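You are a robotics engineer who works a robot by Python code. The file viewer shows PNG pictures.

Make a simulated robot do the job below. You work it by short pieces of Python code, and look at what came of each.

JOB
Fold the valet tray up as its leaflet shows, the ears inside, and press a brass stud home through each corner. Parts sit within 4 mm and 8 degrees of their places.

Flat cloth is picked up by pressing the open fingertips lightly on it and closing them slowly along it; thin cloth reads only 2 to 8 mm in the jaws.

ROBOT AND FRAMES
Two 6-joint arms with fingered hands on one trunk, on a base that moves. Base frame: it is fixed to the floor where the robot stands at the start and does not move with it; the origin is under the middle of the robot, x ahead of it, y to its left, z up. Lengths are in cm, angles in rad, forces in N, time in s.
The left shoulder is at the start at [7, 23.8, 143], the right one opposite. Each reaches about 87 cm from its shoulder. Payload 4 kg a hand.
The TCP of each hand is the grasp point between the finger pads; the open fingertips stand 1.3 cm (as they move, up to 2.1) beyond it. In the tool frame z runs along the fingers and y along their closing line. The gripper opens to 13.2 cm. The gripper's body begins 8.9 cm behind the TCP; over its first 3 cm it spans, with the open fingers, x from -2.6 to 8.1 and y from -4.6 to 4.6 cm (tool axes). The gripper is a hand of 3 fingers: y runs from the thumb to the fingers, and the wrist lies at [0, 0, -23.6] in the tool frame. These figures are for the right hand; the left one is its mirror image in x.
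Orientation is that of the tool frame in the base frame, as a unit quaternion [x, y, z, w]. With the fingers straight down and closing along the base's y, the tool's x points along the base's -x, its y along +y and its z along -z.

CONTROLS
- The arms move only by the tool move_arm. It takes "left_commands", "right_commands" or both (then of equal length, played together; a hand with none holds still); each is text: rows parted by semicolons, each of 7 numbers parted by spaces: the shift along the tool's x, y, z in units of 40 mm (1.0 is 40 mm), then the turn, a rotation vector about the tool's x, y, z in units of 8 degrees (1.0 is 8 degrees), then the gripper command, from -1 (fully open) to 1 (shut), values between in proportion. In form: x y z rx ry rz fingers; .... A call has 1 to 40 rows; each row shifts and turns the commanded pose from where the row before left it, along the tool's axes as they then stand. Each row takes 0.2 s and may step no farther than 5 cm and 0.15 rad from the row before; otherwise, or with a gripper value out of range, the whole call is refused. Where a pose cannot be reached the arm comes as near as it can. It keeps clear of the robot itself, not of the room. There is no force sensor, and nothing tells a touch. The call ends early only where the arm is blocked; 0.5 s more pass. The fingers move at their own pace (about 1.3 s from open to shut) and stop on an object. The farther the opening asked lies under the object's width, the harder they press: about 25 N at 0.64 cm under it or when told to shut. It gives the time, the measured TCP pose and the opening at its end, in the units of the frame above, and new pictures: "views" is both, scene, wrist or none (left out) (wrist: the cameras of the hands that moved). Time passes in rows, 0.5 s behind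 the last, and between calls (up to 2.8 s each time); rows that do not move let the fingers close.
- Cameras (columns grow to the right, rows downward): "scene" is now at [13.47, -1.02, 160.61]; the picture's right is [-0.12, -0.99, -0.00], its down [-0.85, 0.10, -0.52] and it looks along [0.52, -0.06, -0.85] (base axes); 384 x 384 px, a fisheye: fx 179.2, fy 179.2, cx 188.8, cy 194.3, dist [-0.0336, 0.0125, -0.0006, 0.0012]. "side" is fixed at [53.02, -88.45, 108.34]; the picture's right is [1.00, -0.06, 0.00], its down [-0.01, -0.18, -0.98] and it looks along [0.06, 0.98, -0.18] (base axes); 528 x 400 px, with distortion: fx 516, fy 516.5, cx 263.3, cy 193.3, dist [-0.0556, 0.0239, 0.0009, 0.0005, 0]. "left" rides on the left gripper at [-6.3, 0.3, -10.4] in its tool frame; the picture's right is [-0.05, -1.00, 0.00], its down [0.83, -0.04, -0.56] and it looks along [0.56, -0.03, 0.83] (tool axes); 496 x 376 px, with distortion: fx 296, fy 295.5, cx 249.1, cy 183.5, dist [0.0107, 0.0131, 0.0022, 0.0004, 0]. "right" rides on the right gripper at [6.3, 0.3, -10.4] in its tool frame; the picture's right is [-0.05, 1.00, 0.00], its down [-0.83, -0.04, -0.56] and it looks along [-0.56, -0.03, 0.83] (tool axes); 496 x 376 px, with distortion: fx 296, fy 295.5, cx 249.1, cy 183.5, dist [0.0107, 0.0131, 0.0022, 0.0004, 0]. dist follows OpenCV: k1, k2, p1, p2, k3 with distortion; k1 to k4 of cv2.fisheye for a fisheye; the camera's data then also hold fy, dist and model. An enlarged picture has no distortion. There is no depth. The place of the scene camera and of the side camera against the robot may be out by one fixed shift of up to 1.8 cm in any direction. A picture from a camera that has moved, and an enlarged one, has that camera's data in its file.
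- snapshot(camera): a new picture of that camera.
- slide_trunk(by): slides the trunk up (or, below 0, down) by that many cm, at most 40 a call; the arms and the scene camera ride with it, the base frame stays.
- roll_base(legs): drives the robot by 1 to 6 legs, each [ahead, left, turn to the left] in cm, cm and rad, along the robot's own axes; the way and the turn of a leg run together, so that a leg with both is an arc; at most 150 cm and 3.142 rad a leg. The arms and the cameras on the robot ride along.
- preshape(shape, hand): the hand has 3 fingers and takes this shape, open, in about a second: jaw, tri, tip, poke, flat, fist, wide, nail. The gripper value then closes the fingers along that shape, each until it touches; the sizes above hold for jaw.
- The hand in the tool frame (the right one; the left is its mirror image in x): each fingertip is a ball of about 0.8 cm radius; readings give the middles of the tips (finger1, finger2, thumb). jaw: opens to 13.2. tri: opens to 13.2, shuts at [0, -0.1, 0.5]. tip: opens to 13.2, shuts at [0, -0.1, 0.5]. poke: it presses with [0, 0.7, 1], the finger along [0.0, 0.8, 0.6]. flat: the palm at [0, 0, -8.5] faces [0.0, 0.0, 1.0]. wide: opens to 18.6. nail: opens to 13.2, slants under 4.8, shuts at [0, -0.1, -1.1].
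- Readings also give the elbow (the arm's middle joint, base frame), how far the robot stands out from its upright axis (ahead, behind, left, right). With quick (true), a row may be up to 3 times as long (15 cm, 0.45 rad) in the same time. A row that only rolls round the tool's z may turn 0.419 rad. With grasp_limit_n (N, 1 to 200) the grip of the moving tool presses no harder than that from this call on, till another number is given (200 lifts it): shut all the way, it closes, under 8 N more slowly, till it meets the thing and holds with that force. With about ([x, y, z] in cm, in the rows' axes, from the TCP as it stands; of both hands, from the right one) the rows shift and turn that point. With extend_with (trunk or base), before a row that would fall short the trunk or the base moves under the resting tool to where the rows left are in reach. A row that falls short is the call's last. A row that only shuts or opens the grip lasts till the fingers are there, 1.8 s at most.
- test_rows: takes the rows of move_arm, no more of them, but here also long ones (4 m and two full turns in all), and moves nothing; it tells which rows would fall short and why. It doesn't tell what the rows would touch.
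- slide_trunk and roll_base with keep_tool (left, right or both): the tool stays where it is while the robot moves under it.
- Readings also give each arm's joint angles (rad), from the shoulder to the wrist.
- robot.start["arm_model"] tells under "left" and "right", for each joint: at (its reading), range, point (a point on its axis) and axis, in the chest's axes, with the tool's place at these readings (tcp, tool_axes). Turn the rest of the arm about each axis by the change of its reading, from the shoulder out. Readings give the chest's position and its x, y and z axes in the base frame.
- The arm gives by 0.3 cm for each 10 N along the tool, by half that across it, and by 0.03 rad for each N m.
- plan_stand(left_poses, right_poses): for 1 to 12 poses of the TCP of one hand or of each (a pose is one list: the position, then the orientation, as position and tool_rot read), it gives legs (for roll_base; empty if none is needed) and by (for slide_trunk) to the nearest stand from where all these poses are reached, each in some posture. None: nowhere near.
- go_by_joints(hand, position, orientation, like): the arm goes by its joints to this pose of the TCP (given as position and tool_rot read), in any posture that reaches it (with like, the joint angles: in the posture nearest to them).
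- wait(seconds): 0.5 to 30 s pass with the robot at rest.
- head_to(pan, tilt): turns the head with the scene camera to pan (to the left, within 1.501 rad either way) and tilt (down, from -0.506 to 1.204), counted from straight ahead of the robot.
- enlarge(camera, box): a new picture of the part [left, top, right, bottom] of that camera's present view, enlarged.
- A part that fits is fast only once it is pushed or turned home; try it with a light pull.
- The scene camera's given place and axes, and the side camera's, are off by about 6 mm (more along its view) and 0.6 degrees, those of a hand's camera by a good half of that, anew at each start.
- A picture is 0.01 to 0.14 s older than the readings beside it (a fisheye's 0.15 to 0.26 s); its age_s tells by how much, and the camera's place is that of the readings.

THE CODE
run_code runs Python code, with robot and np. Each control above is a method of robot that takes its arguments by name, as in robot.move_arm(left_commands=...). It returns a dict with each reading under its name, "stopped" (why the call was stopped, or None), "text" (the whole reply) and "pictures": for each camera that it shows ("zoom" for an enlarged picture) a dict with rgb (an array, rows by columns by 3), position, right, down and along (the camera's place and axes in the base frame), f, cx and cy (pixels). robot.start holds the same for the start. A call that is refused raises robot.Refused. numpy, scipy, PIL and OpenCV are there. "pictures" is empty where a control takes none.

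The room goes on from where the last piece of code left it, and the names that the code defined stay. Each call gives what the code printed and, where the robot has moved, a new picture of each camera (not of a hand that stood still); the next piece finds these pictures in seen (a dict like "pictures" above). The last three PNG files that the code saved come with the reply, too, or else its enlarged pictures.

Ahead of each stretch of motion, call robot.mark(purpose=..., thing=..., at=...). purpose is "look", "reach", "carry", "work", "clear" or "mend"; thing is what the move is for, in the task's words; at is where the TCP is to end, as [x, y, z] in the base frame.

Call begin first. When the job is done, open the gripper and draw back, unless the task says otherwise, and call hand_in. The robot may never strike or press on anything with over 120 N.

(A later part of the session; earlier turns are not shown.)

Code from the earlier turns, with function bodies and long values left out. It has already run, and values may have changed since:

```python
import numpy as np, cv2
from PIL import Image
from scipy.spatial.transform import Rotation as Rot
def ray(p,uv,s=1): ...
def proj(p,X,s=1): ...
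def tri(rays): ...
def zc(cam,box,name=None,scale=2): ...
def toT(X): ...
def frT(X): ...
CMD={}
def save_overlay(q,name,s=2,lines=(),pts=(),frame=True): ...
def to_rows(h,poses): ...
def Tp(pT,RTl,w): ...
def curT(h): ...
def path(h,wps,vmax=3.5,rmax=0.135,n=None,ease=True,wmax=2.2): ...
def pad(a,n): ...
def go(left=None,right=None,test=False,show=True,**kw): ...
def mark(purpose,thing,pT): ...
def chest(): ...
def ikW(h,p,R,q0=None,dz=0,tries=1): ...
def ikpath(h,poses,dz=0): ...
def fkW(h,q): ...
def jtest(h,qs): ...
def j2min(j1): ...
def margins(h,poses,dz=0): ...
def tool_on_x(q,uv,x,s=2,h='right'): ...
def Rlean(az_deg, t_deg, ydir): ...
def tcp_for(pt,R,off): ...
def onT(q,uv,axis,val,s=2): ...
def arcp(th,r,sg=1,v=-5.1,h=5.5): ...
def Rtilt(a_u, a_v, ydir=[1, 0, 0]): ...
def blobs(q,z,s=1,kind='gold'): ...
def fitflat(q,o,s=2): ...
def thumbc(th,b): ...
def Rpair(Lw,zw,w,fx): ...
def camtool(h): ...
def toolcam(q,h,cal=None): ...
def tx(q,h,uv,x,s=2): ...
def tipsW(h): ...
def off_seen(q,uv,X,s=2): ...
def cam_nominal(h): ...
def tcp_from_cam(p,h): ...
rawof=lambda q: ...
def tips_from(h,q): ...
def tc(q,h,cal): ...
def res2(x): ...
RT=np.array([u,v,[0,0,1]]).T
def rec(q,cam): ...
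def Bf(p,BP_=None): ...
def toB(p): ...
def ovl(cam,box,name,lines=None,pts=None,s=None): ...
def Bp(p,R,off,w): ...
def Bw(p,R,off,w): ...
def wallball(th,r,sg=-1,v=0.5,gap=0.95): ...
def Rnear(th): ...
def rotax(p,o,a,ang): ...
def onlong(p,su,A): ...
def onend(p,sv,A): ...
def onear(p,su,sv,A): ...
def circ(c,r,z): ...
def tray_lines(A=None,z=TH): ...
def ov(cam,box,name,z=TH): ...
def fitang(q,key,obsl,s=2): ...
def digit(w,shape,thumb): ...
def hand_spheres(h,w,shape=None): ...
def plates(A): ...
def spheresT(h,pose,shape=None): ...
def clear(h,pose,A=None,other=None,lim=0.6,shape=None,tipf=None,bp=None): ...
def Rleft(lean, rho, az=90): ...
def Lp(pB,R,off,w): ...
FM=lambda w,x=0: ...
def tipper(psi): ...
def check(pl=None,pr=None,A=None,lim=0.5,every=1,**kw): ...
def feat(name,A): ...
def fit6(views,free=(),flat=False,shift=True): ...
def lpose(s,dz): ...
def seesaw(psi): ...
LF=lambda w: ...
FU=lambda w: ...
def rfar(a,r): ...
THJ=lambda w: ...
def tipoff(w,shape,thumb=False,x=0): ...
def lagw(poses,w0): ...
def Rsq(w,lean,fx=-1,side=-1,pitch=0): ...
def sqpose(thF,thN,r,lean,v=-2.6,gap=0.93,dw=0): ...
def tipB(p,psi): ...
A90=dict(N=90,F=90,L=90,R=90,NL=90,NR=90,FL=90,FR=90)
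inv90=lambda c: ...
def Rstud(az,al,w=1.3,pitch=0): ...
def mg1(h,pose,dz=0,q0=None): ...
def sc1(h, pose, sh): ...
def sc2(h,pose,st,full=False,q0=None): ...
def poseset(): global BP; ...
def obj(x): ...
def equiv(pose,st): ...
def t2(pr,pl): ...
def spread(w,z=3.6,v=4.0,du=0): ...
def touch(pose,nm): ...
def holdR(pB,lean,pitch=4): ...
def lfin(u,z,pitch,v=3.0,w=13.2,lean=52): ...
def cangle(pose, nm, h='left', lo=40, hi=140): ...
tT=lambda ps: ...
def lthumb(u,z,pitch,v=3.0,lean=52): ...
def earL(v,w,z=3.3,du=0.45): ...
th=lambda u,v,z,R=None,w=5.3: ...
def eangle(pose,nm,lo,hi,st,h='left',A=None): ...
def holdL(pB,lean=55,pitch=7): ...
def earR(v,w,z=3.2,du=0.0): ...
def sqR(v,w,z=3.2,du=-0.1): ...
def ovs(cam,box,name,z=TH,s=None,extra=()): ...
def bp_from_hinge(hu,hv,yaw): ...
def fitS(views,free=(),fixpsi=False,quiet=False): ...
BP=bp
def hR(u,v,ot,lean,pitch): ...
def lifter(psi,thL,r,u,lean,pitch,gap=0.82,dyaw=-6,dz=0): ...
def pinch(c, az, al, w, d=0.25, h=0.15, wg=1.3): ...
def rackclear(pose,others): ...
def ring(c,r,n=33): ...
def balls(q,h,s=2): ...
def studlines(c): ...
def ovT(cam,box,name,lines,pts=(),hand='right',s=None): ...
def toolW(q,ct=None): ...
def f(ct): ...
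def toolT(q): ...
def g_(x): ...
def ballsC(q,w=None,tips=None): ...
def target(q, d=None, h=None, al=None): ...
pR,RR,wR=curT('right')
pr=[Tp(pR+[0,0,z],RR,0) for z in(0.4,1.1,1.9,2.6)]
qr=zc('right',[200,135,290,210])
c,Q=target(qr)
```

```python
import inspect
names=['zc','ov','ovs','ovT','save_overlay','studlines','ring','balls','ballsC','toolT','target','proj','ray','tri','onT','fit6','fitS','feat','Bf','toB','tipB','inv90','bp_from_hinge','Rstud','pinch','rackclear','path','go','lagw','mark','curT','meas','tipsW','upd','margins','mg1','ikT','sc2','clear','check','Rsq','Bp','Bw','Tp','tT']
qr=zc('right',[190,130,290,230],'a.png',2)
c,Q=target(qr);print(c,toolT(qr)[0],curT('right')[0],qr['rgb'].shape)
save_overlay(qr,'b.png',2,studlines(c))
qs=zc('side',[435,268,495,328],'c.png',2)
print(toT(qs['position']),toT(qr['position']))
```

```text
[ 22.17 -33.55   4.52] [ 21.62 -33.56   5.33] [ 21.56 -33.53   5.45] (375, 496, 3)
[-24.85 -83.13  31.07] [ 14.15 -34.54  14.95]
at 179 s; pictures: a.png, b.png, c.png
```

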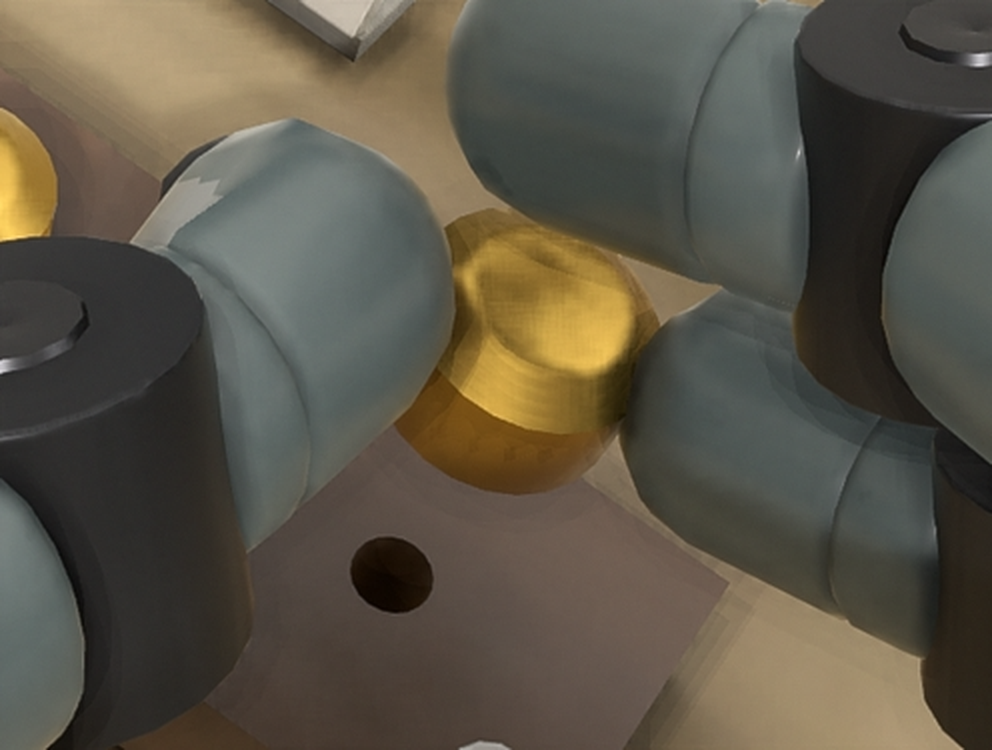

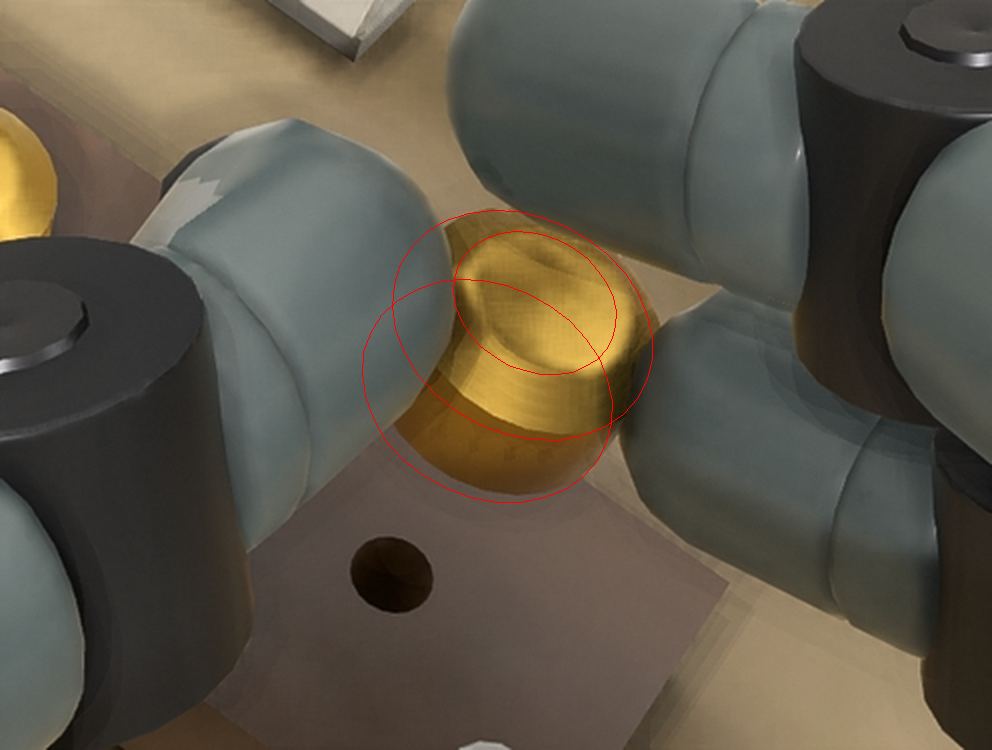

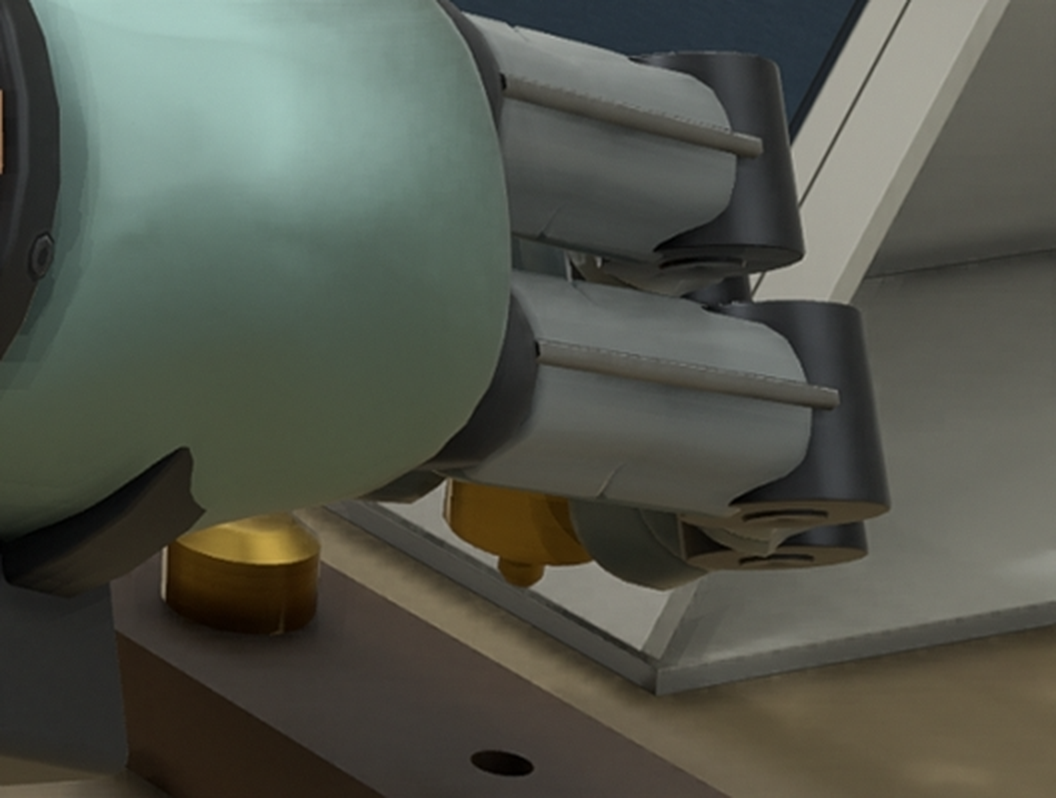

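```python
from scipy.optimize import least_squares
def stud_circ(x,dz,r,n=240):
    c=x[:3];R=Rot.from_rotvec([x[3],x[4],0]).as_matrix();a=np.linspace(0,2*np.pi,n)
    return c+np.c_[r*np.cos(a),r*np.sin(a),dz+0*a]@R.T
def dcurve(uv,P):
    a=uv[:-1];b=uv[1:];d=b-a;out=[]
    for p in np.array(P,float):
        t=np.clip(((p-a)*d).sum(1)/(d*d).sum(1),0,1);e=p-(a+t[:,None]*d);i=np.argmin((e*e).sum(1));out.append(np.sign(np.cross(d[i],e[i]))*np.hypot(*e[i]))
    return np.array(out)
rim=[(440,372),(470,402),(500,420),(540,432),(580,433),(610,422),(657,318),(642,280),(620,256),(495,209),(460,216),(444,228)]
bot=[(397,423),(430,463),(470,486),(520,494),(560,486),(590,466),(618,430)]
holeR=onT(qr,(392,574),2,1.36-0.1)
holeS=ray(qs,(502,762),2)
print('hole by right',holeR, 'side',onT(qs,(502,762),2,holeR[2]))
# tie side camera to the hole
so=toT(holeS[0]);sd=holeS[1]@RT;sh=holeR-(so+sd*((holeR-so)@sd));print('side shift',sh)
sbot=[(446,520),(460,538),(480,550),(500,558),(545,564),(570,563),(590,558)]
def res(x,H=.74,SH=.45):
    r=list(dcurve(proj(qr,frT(stud_circ(x,0,x[5])),2),rim))+list(dcurve(proj(qr,frT(stud_circ(x,-x[6],x[5])),2),bot))
    r+=list(dcurve(proj(qs,frT(stud_circ(x,-x[6],x[5])-sh),2),sbot))
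    tip=stud_circ(x,-x[6]-x[7],0,3)[0];r+=list(proj(qs,frT(tip-sh),2)-[521,584])
    r+=[(x[5]-.8)/.005,(x[6]-.74)/.02,(x[7]-.45)/.05]
    return np.array(r)
s=least_squares(res,[*c,0,0,.8,.74,.45],x_scale=.1);x=s.x;np.set_printoptions(precision=3);print(x,np.degrees(x[3:5]),np.round(s.fun,1))
L=[stud_circ(x,0,x[5]),stud_circ(x,-x[6],x[5]),stud_circ(x,.24,.5),stud_circ(x,-x[6]-x[7],.15),stud_circ(x,-x[6],.225)]
save_overlay(qr,'a.png',2,L);save_overlay(qs,'b.png',2,[l-sh for l in L])
```

```text
hole by right [ 22.14 -33.57   1.26] side [ 22.65 -33.43   1.26]
side shift [-0.24  0.13 -0.17]
[ 22.287 -33.591   4.486   0.033   0.001   0.794   0.771   0.59 ] [1.865 0.079] [-1.4 -0.4  0.1  0.2  0.8 -1.3 -0.6  1.1 -1.  -1.   1.5 -0.6 -3.6 -0.6  0.5 -0.3 -0.8 -1.5  4.7  1.3  2.4  3.3  4.   1.  -1.  -3.9  4.9 -0.1 -1.2  1.5  2.8]
at 179 s; pictures: a.png, b.png
```

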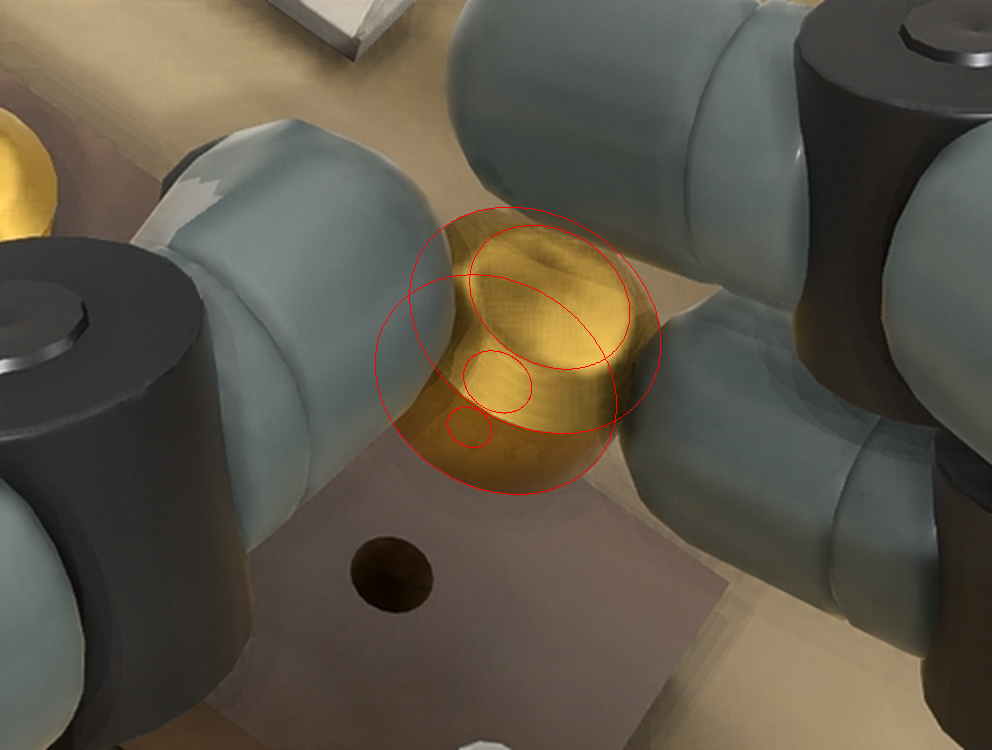

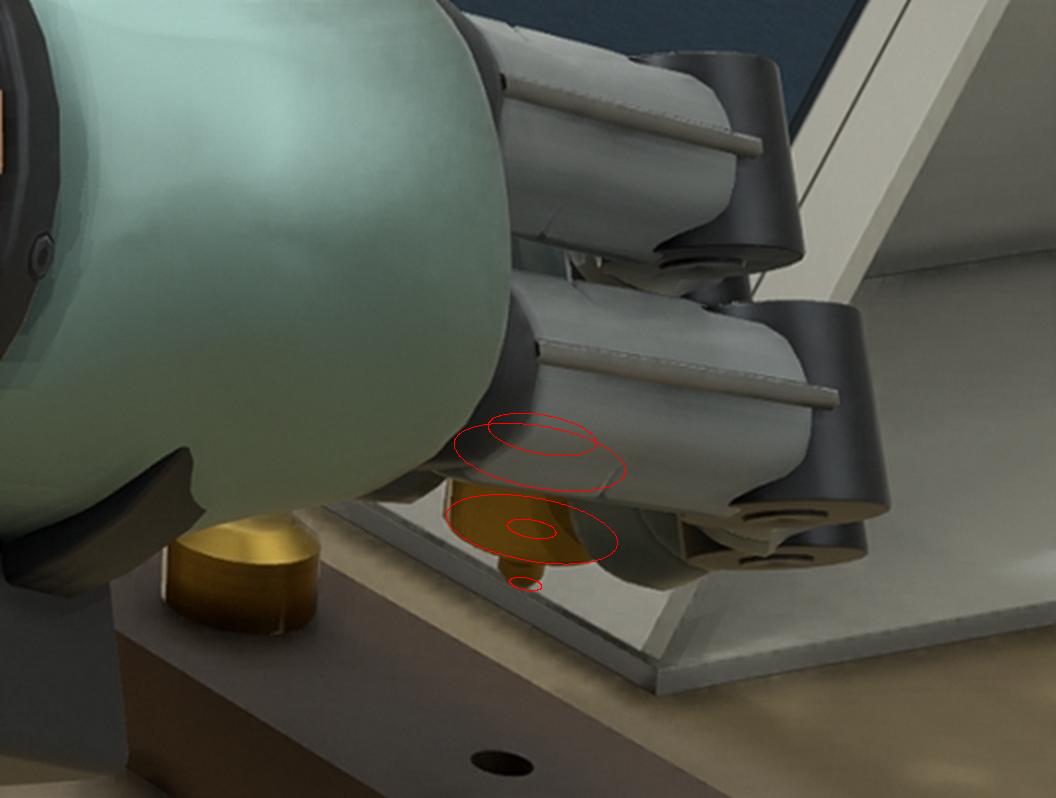

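```python
qs2=zc('side',[452,300,476,320])
im=Image.fromarray(qs2['rgb']);im=im.resize((im.width*2,im.height*2),Image.LANCZOS);im.save('a.png')
save_overlay(qs2,'b.png',2,[l-sh for l in L])
```

```text
at 179 s; pictures: a.png, b.png
```

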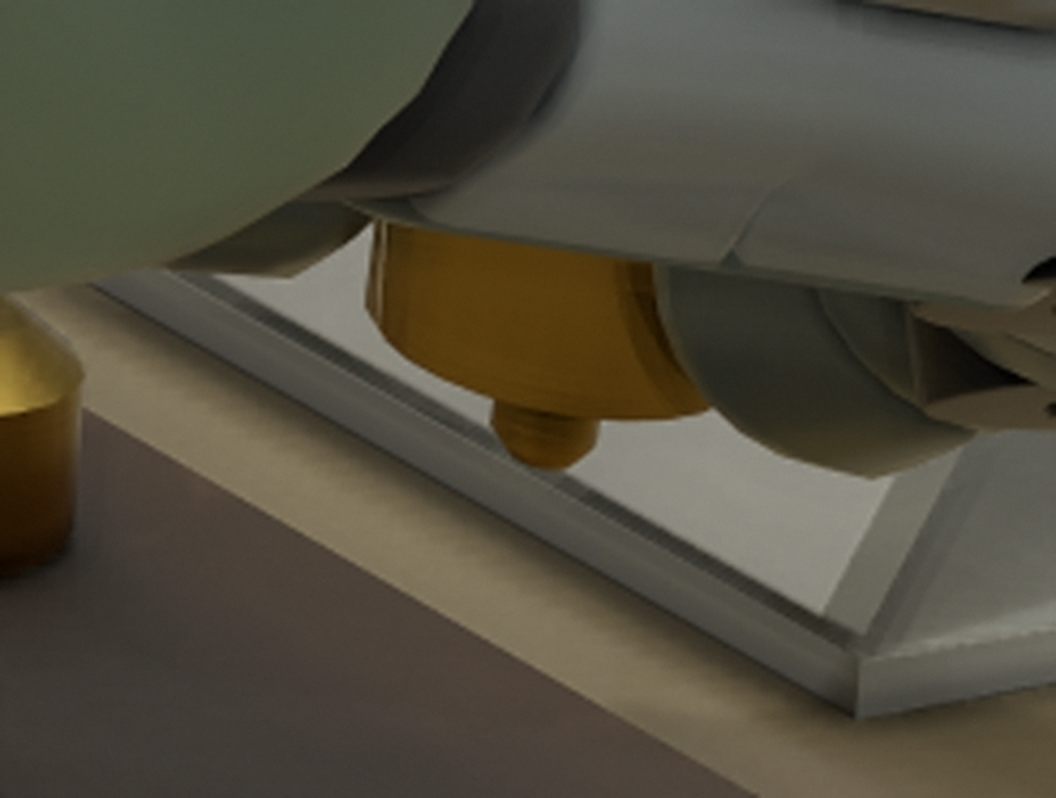

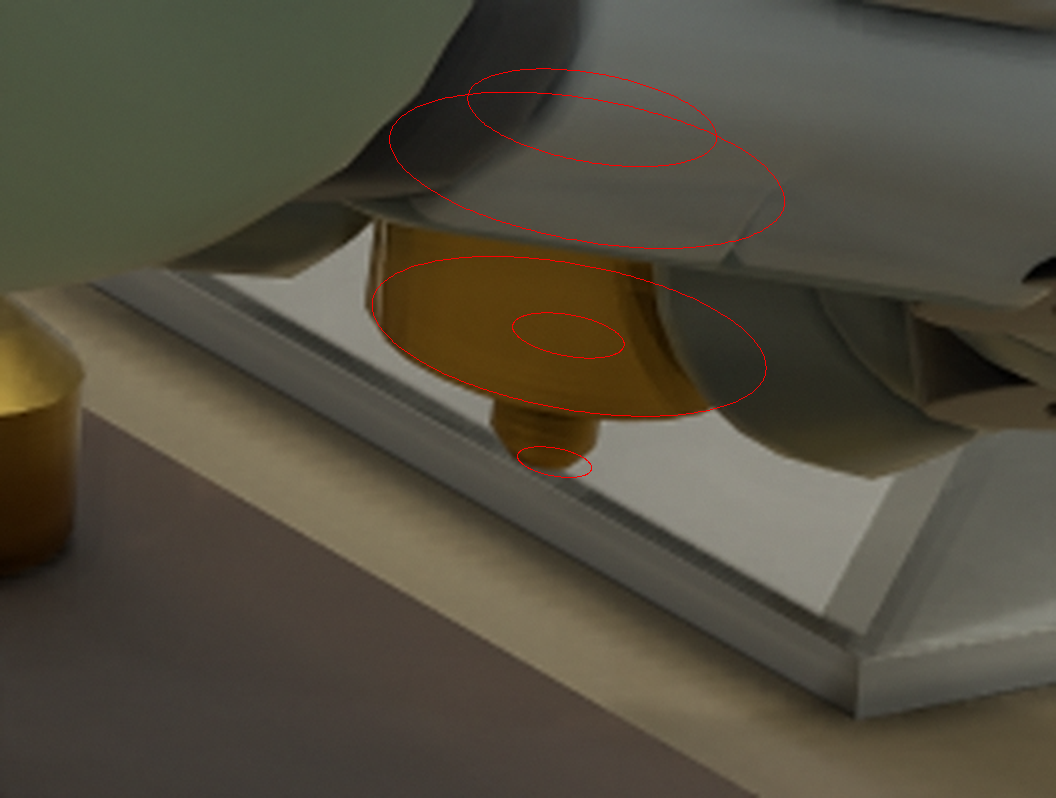

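```python
STUDX=x.copy();QR0=qr;HOLE0=holeR.copy()
yawd=np.degrees(BP[2]);AZF=yawd-90-46
HF=Bf([3.41,-10.03,0.42]);HN=Bf([-3.41,-10.03,0.42]);print(HF,HN,AZF)
P=lambda c,az,w=0,al=67:pinch(c,az,al,w,.3,.1)
hov=HF+[0,0,.76+2.3]
nF=np.array([np.cos(np.radians(AZF)),np.sin(np.radians(AZF)),0])
wps=[P([19,-31,5.6],-156),P([6,-21,5.6],-143),P(hov+[-2.2,-7.5,.9],AZF),P(hov+[-1.3,-2.2,.15],AZF),P(hov,AZF)]
pr=path('right',wps,vmax=3.0)
print(len(pr),margins('right',pr));check(None,pr,A90,tipf=inv90,lim=.8);go(right=pr,test=True)
```

```text
[-3.077 -4.371  0.42 ] [-9.891 -4.655  0.42 ] -133.61680095039094
17 {'err': np.float64(0.0), 'j2': np.float64(0.078), 'lim': [0.77, 0.33, 0.65, 1.36, 1.23, 2.9], 'step': np.float64(0.15), 'qend': [-0.3, -0.07, 1.78, 1.01, -0.78, -0.09]}
14 right {'wallN': (0.7, 'th pip')}
15 right {'wallN': (0.46, 'th prox')}
16 right {'base': (0.77, 'th nail'), 'wallF': (0.54, 'f+ nail'), 'endL': (0.53, 'cam'), 'wallN': (0.47, 'th prox'), 'earNL': (0.72, 'cam')}
R {'err': np.float64(0.0), 'j2': np.float64(0.078), 'lim': [0.77, 0.33, 0.65, 1.36, 1.23, 2.9], 'step': np.float64(0.15), 'qend': [-0.3, -0.07, 1.78, 1.01, -0.78, -0.09]}
17 rows: every row is in reach
right fingertips at the last pose, as now bent (base frame): [[49.6, -5.7, 83.4], [50.9, -6.9, 81.5], [48.2, -5.8, 81.7]]
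at 179 s; pictures: scene, side
```

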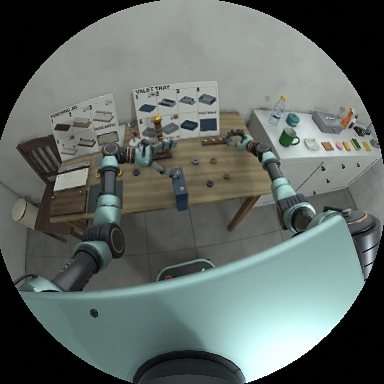

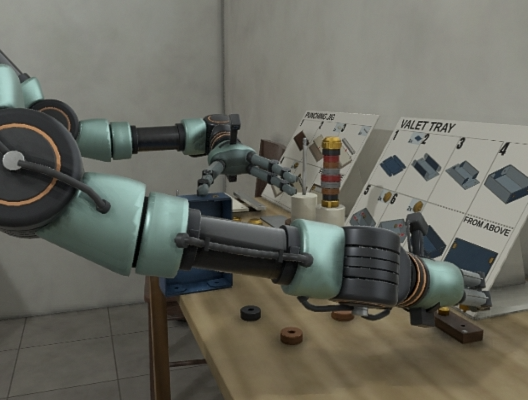

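```python
hov=HF+[0,0,.76+2.0]
wps=[P([19,-31,5.6],-156),P([6,-21,5.6],-143),P(hov+[-1.6,-7.5,1.0],AZF),P(hov+[-0.9,-2.0,.1],AZF)]
pr=path('right',wps,vmax=3.0);check(None,pr,A90,tipf=inv90,lim=.8)
mark('carry','brass stud to the far lower corner',wps[-1][0])
r=go(right=pr)
```

```text
15 right {'wallN': (0.59, 'th prox')}
R {'err': np.float64(0.0), 'j2': np.float64(0.146), 'lim': [0.78, 0.4, 0.67, 1.36, 1.25, 2.9], 'step': np.float64(0.15), 'qend': [-0.33, -0.0, 1.8, 1.08, -0.76, -0.09]}
right T [-4.481 -6.526  4.23 ] err [-0.007  0.079  0.144] rot err deg [-0.103 -0.166 -0.   ] w 0.49 tips [[1.15, 0.44, 0.39], [-1.27, 1.27, 0.61], [-0.03, -1.33, 0.39]] q [-0.335, 0.002, 0.0, 1.81, 1.086, -0.759, -0.091]
t 183.1 chest [2.2, -17.72, 128.79] base [2.49, -17.82, 0.388]
at 183 s; pictures: scene, right, side
```

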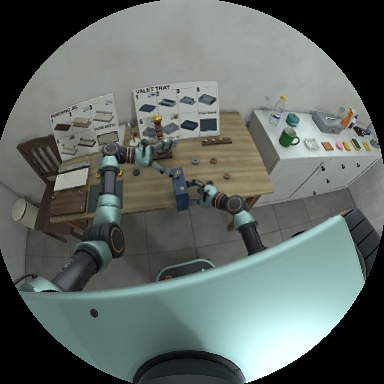

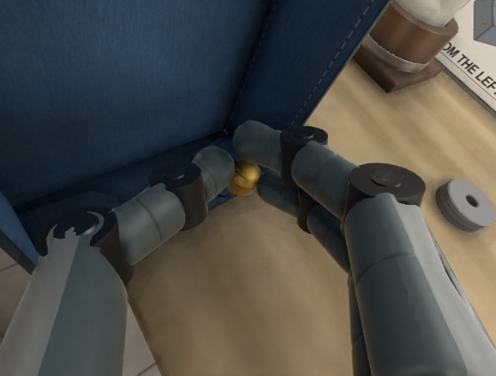

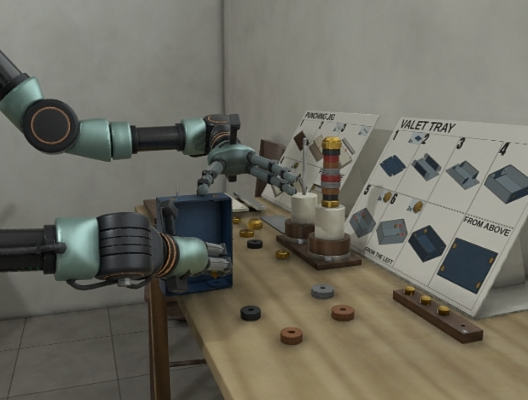

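```python
qr=zc('right',[170,120,310,260],'a.png',2)
qs=zc('side',[165,245,245,305],'b.png',2)
q2=ovs('right',[100,40,400,330],'c.png')
```

```text
at 183 s; pictures: a.png, b.png, c.png
```

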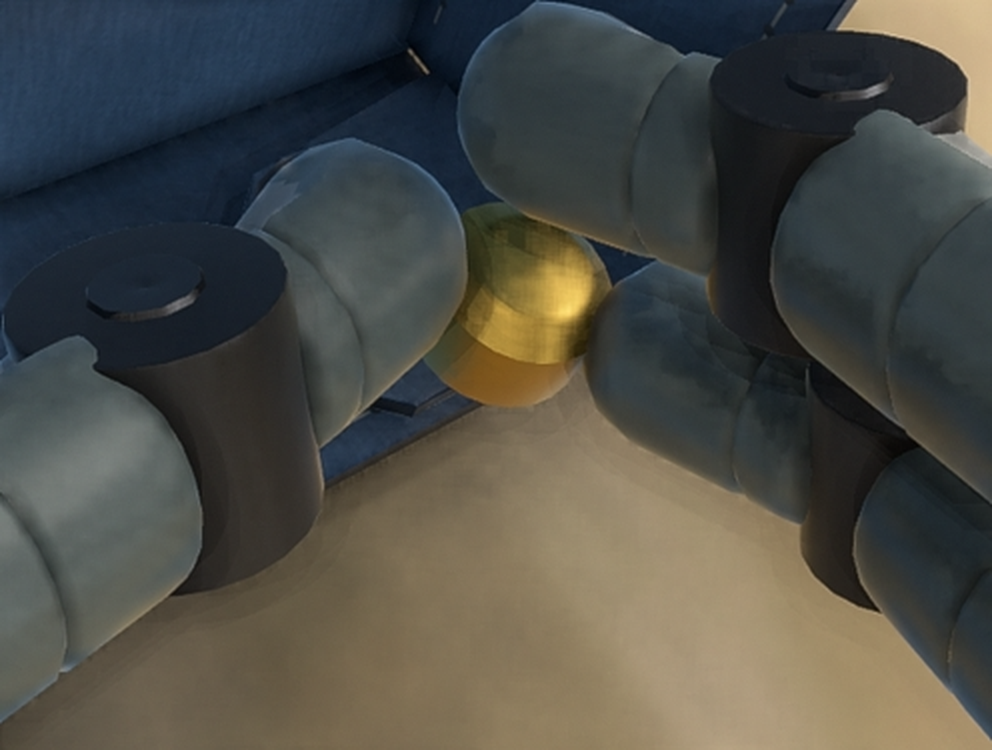

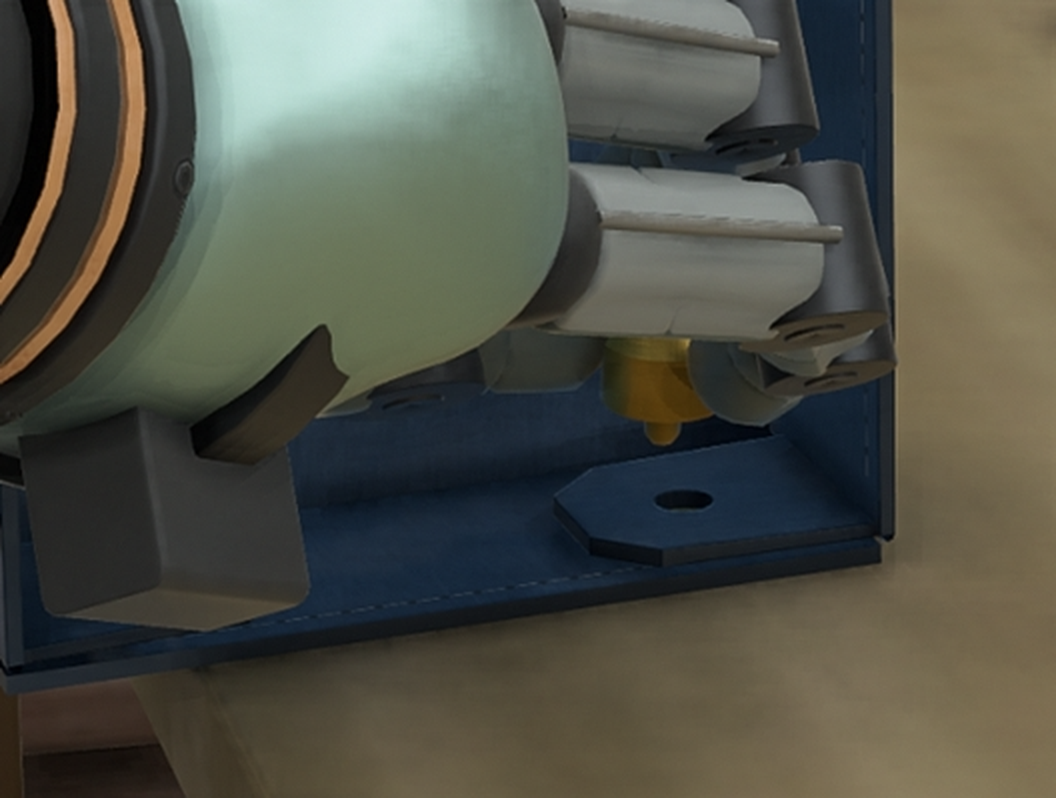

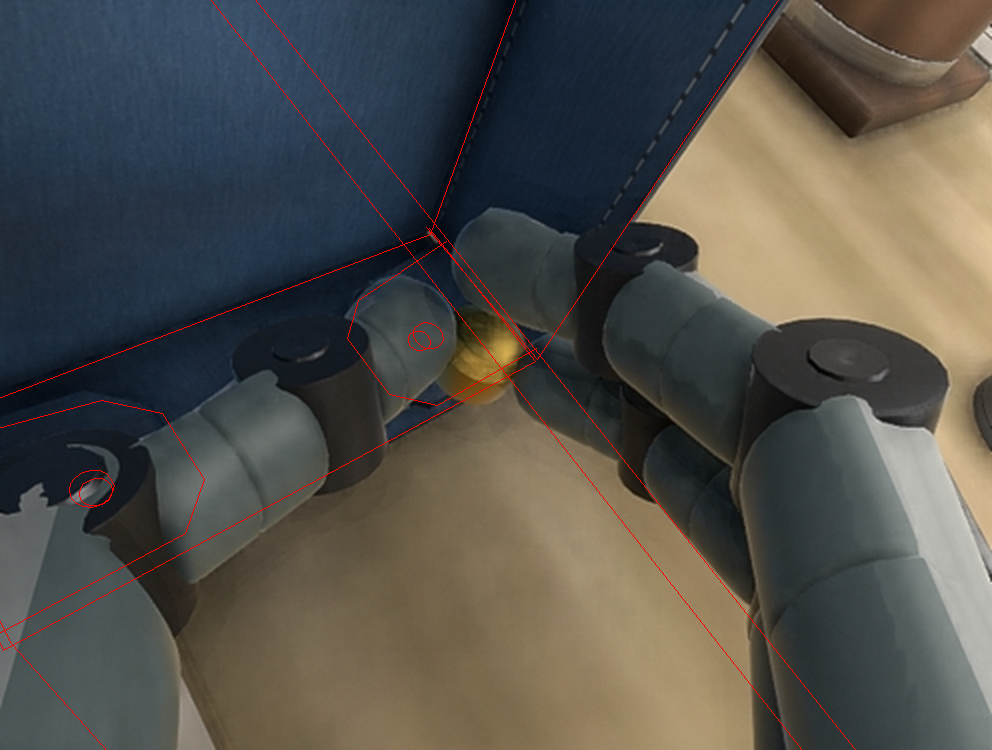

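```python
print(onT(qs,(205,630),1,-15),onT(qs,(205,630),1,-13),onT(qs,(45,612),1,-13))
c_,r_,n_=spheresT('right',CMD['right']);i=np.argsort(c_[:,2]-r_)[:12];print([(n_[k],np.round(c_[k],1).tolist(),r_[k]) for k in i])
# stud in the tool (camera-tied) frame
p0,R0=toolT(QR0);STUDT=dict(c=R0.T@(STUDX[:3]-p0),ax=R0.T@Rot.from_rotvec([*STUDX[3:5],0]).as_matrix()[:,2])
def studnow(q,S=None):
    S=S or STUDT;p,R=toolT(q);c=p+R@S['c'];a=R@S['ax'];return c,a,c-a*1.32
print(studnow(qr),toolT(qr)[0],curT('right')[0])
wps=[P(hov+[-.1,0,0],AZF)]
pr=path('right',wps,n=3);check(None,pr,A90,tipf=inv90,lim=.8)
mark('carry','brass stud over the far lower hole',wps[-1][0])
r=go(right=pr)
```

```text
[-11.192 -15.      3.862] [-10.791 -13.      3.063] [-12.538 -13.      3.515]
[('f- nail', [-3.0, -6.8, 2.4], np.float64(0.11)), ('f- tip', [-3.5, -7.3, 3.1], np.float64(0.8)), ('f- dist', [-3.5, -7.8, 3.4], np.float64(0.8)), ('f- nail', [-2.6, -7.4, 2.8], np.float64(0.11)), ('th nail', [-5.1, -5.2, 2.8], np.float64(0.11)), ('th tip', [-4.9, -5.8, 3.6], np.float64(0.8480000000000001)), ('th nail', [-4.3, -5.3, 2.9], np.float64(0.11)), ('th dip', [-6.9, -6.8, 3.7], np.float64(0.901)), ('th dist', [-5.4, -6.0, 3.7], np.float64(0.8480000000000001)), ('th pip', [-10.3, -7.2, 3.8], np.float64(0.901)), ('f- nail', [-3.0, -6.4, 3.0], np.float64(0.11)), ('f- dist', [-3.5, -8.3, 3.7], np.float64(0.8))]
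(array([-3.744, -6.26 ,  3.216]), array([ 0.016, -0.028,  0.999]), array([-3.765, -6.223,  1.897])) [-4.363 -6.504  4.058] [-4.473 -6.605  4.086]
0 right {'wallN': (0.51, 'th prox')}
1 right {'wallN': (0.44, 'th prox')}
2 right {'base': (0.77, 'th nail'), 'wallF': (0.64, 'f+ nail'), 'endL': (0.58, 'cam'), 'wallN': (0.39, 'th prox'), 'earNL': (0.74, 'cam')}
R {'err': np.float64(0.0), 'j2': np.float64(0.082), 'lim': [0.84, 0.33, 0.73, 1.79, 1.24, 2.9], 'step': np.float64(0.02), 'qend': [-0.3, -0.07, 1.76, 1.03, -0.77, -0.1]}
right T [-3.559 -4.719  4.09 ] err [ 0.114 -0.114  0.104] rot err deg [-0.126 -0.203 -0.129] w 0.49 tips [[1.15, 0.44, 0.39], [-1.27, 1.27, 0.61], [-0.03, -1.33, 0.39]] q [-0.305, -0.07, 0.0, 1.782, 1.023, -0.771, -0.099]
t 184.2 chest [2.2, -17.7, 128.79] base [2.49, -17.82, 0.388]
at 184 s; pictures: scene, right, side
```

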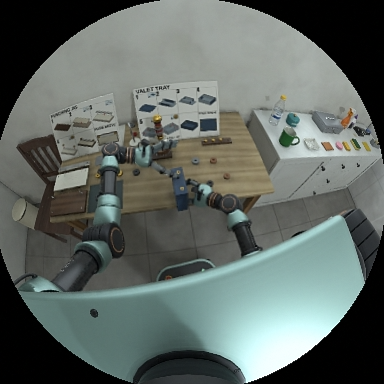

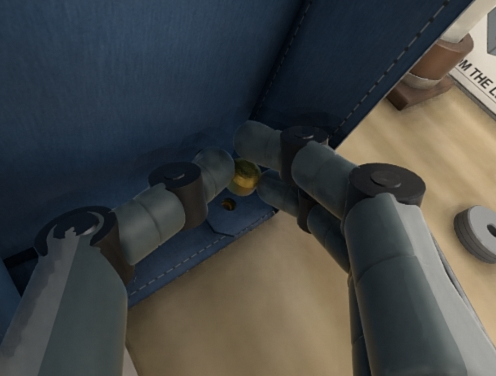

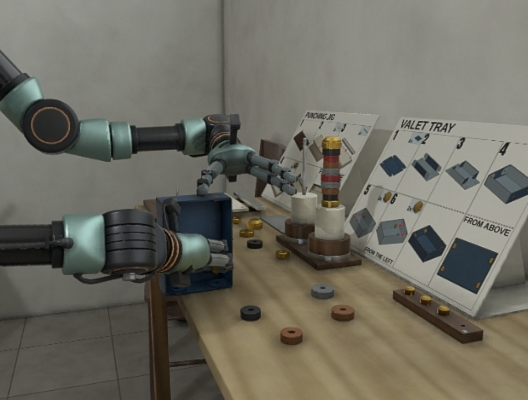

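```python
qr=zc('right',[190,130,290,230],'a.png',2)
qs=zc('side',[195,262,240,296],'b.png',2)
print(studnow(qr),toolT(qr)[0],curT('right')[0])
```

```text
(array([-2.823, -4.119,  3.259]), array([ 0.016, -0.029,  0.999]), array([-2.843, -4.08 ,  1.94 ])) [-3.442 -4.363  4.101] [-3.673 -4.605  3.986]
at 184 s; pictures: a.png, b.png
```

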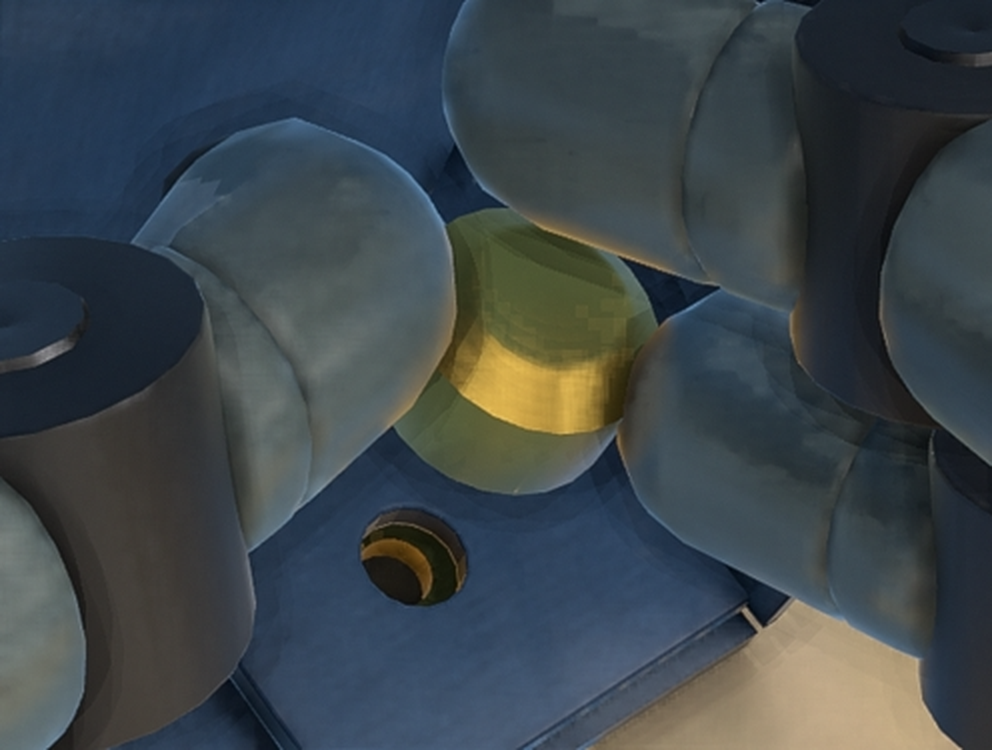

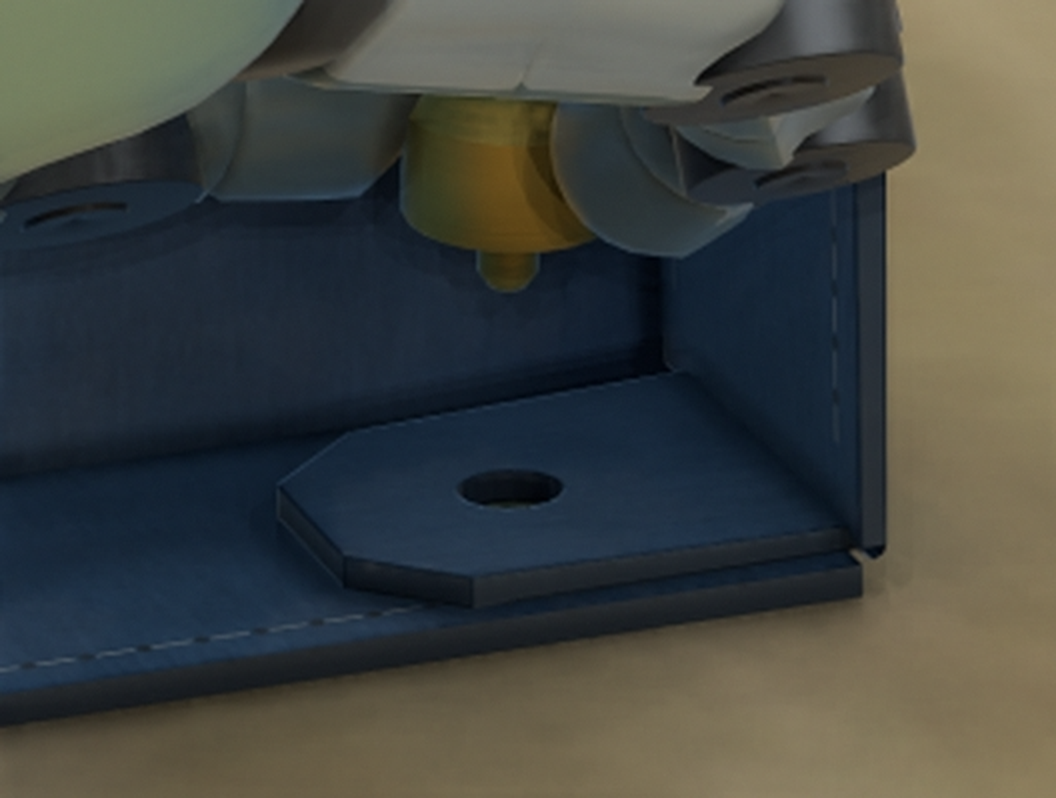

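```python
def tie(q,uv,X,s=2):
    o,d=ray(q,uv,s);o=toT(o);d=d@RT;return X-(o+d*((X-o)@d))
def triT(views):
    rs=[]
    for q,uv,sh in views:
        o,d=ray(q,uv,2);rs.append((toT(o)+sh,d@RT))
    return tri(rs)
c,a,tip=studnow(qr);sh=tie(qs,(508,288),tip);print('sh',sh)
H,e=triT([(qr,(414,556),0),(qs,(511,487),sh)]);print('hole',H,e,'tip',tip,'d',H-tip)
for z in (.42,.5,.6): print(z,onT(qr,(414,556),2,z),onT(qr,(414,556),2,z)-tip)
ql=zc('right',[216,192,244,220]);save_overlay(ql,'a.png',2,[ring(H,.33),ring(H-[0,0,.2],.33),ring(H-[0,0,.27],.24),ring(H-[0,0,.55],.24)])
X=np.r_[c,0.029,0.016,.794,.771,.55]
save_overlay(qs,'b.png',2,[l-sh for l in [stud_circ(X,0,.79),stud_circ(X,-.77,.79),stud_circ(X,-1.32,.1),ring(H,.33)]])
```

```text
sh [0.007 0.022 0.066]
hole [-2.933 -4.258  0.503] [np.float64(0.04322025053517312), np.float64(0.043220250535176016)] tip [-2.843 -4.08   1.94 ] d [-0.09  -0.177 -1.437]
0.42 [-2.938 -4.234  0.42 ] [-0.095 -0.154 -1.52 ]
0.5 [-2.979 -4.259  0.5  ] [-0.136 -0.179 -1.44 ]
0.6 [-3.031 -4.29   0.6  ] [-0.188 -0.21  -1.34 ]
at 184 s; pictures: a.png, b.png
```

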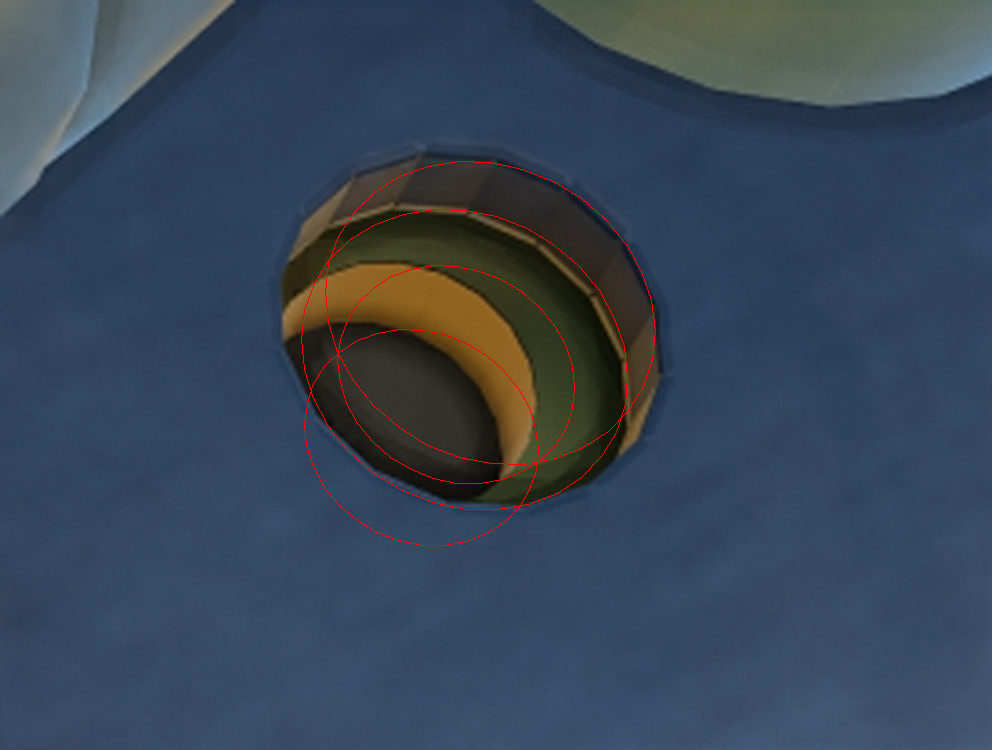

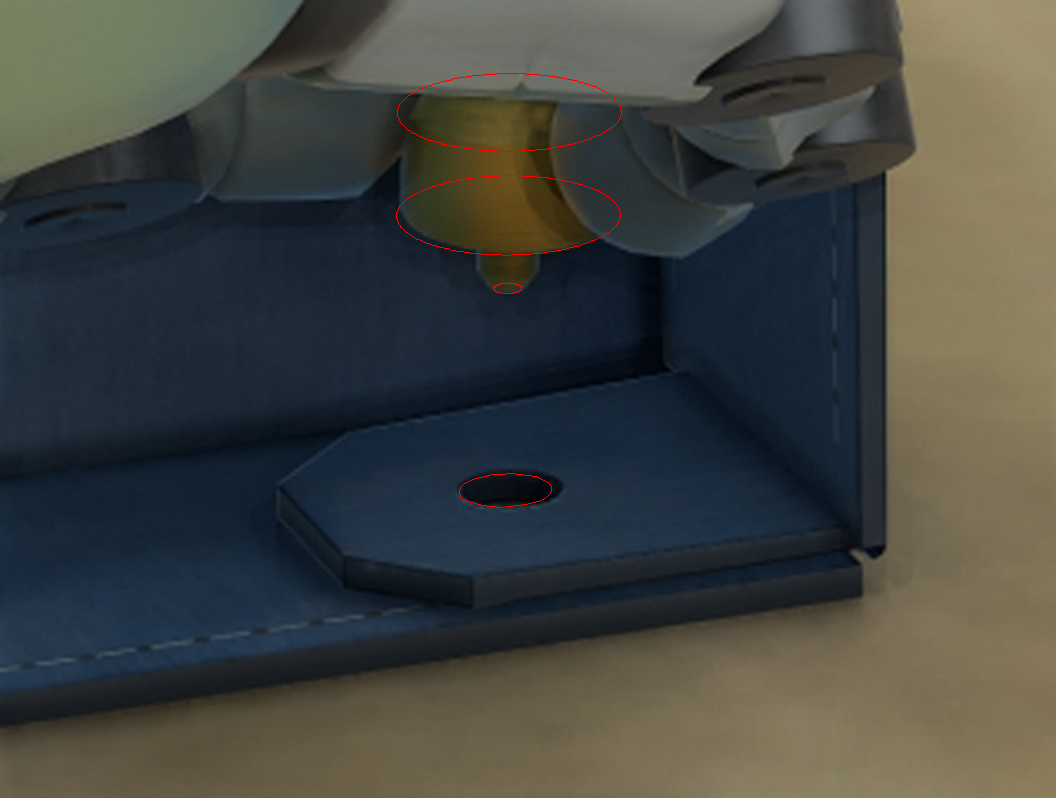

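```python
qs2=zc('side',[206,263,230,281]);im=Image.fromarray(qs2['rgb']);g=np.clip((np.array(im,float)/255)**.7*300,0,255).astype('uint8');Image.fromarray(g).resize((im.width*2,im.height*2),Image.LANCZOS).save('a.png')
qr2=zc('right',[212,156,268,200]);im=Image.fromarray(qr2['rgb']);g=np.clip((np.array(im,float)/255)**.8*280,0,255).astype('uint8');Image.fromarray(g).resize((im.width*2,im.height*2),Image.LANCZOS).save('b.png')
print(toolT(qr2)[0],toolT(qr)[0],toolT(ql)[0])
```

```text
[-3.442 -4.363  4.101] [-3.442 -4.363  4.101] [-3.442 -4.363  4.101]
at 184 s; pictures: a.png, b.png
```

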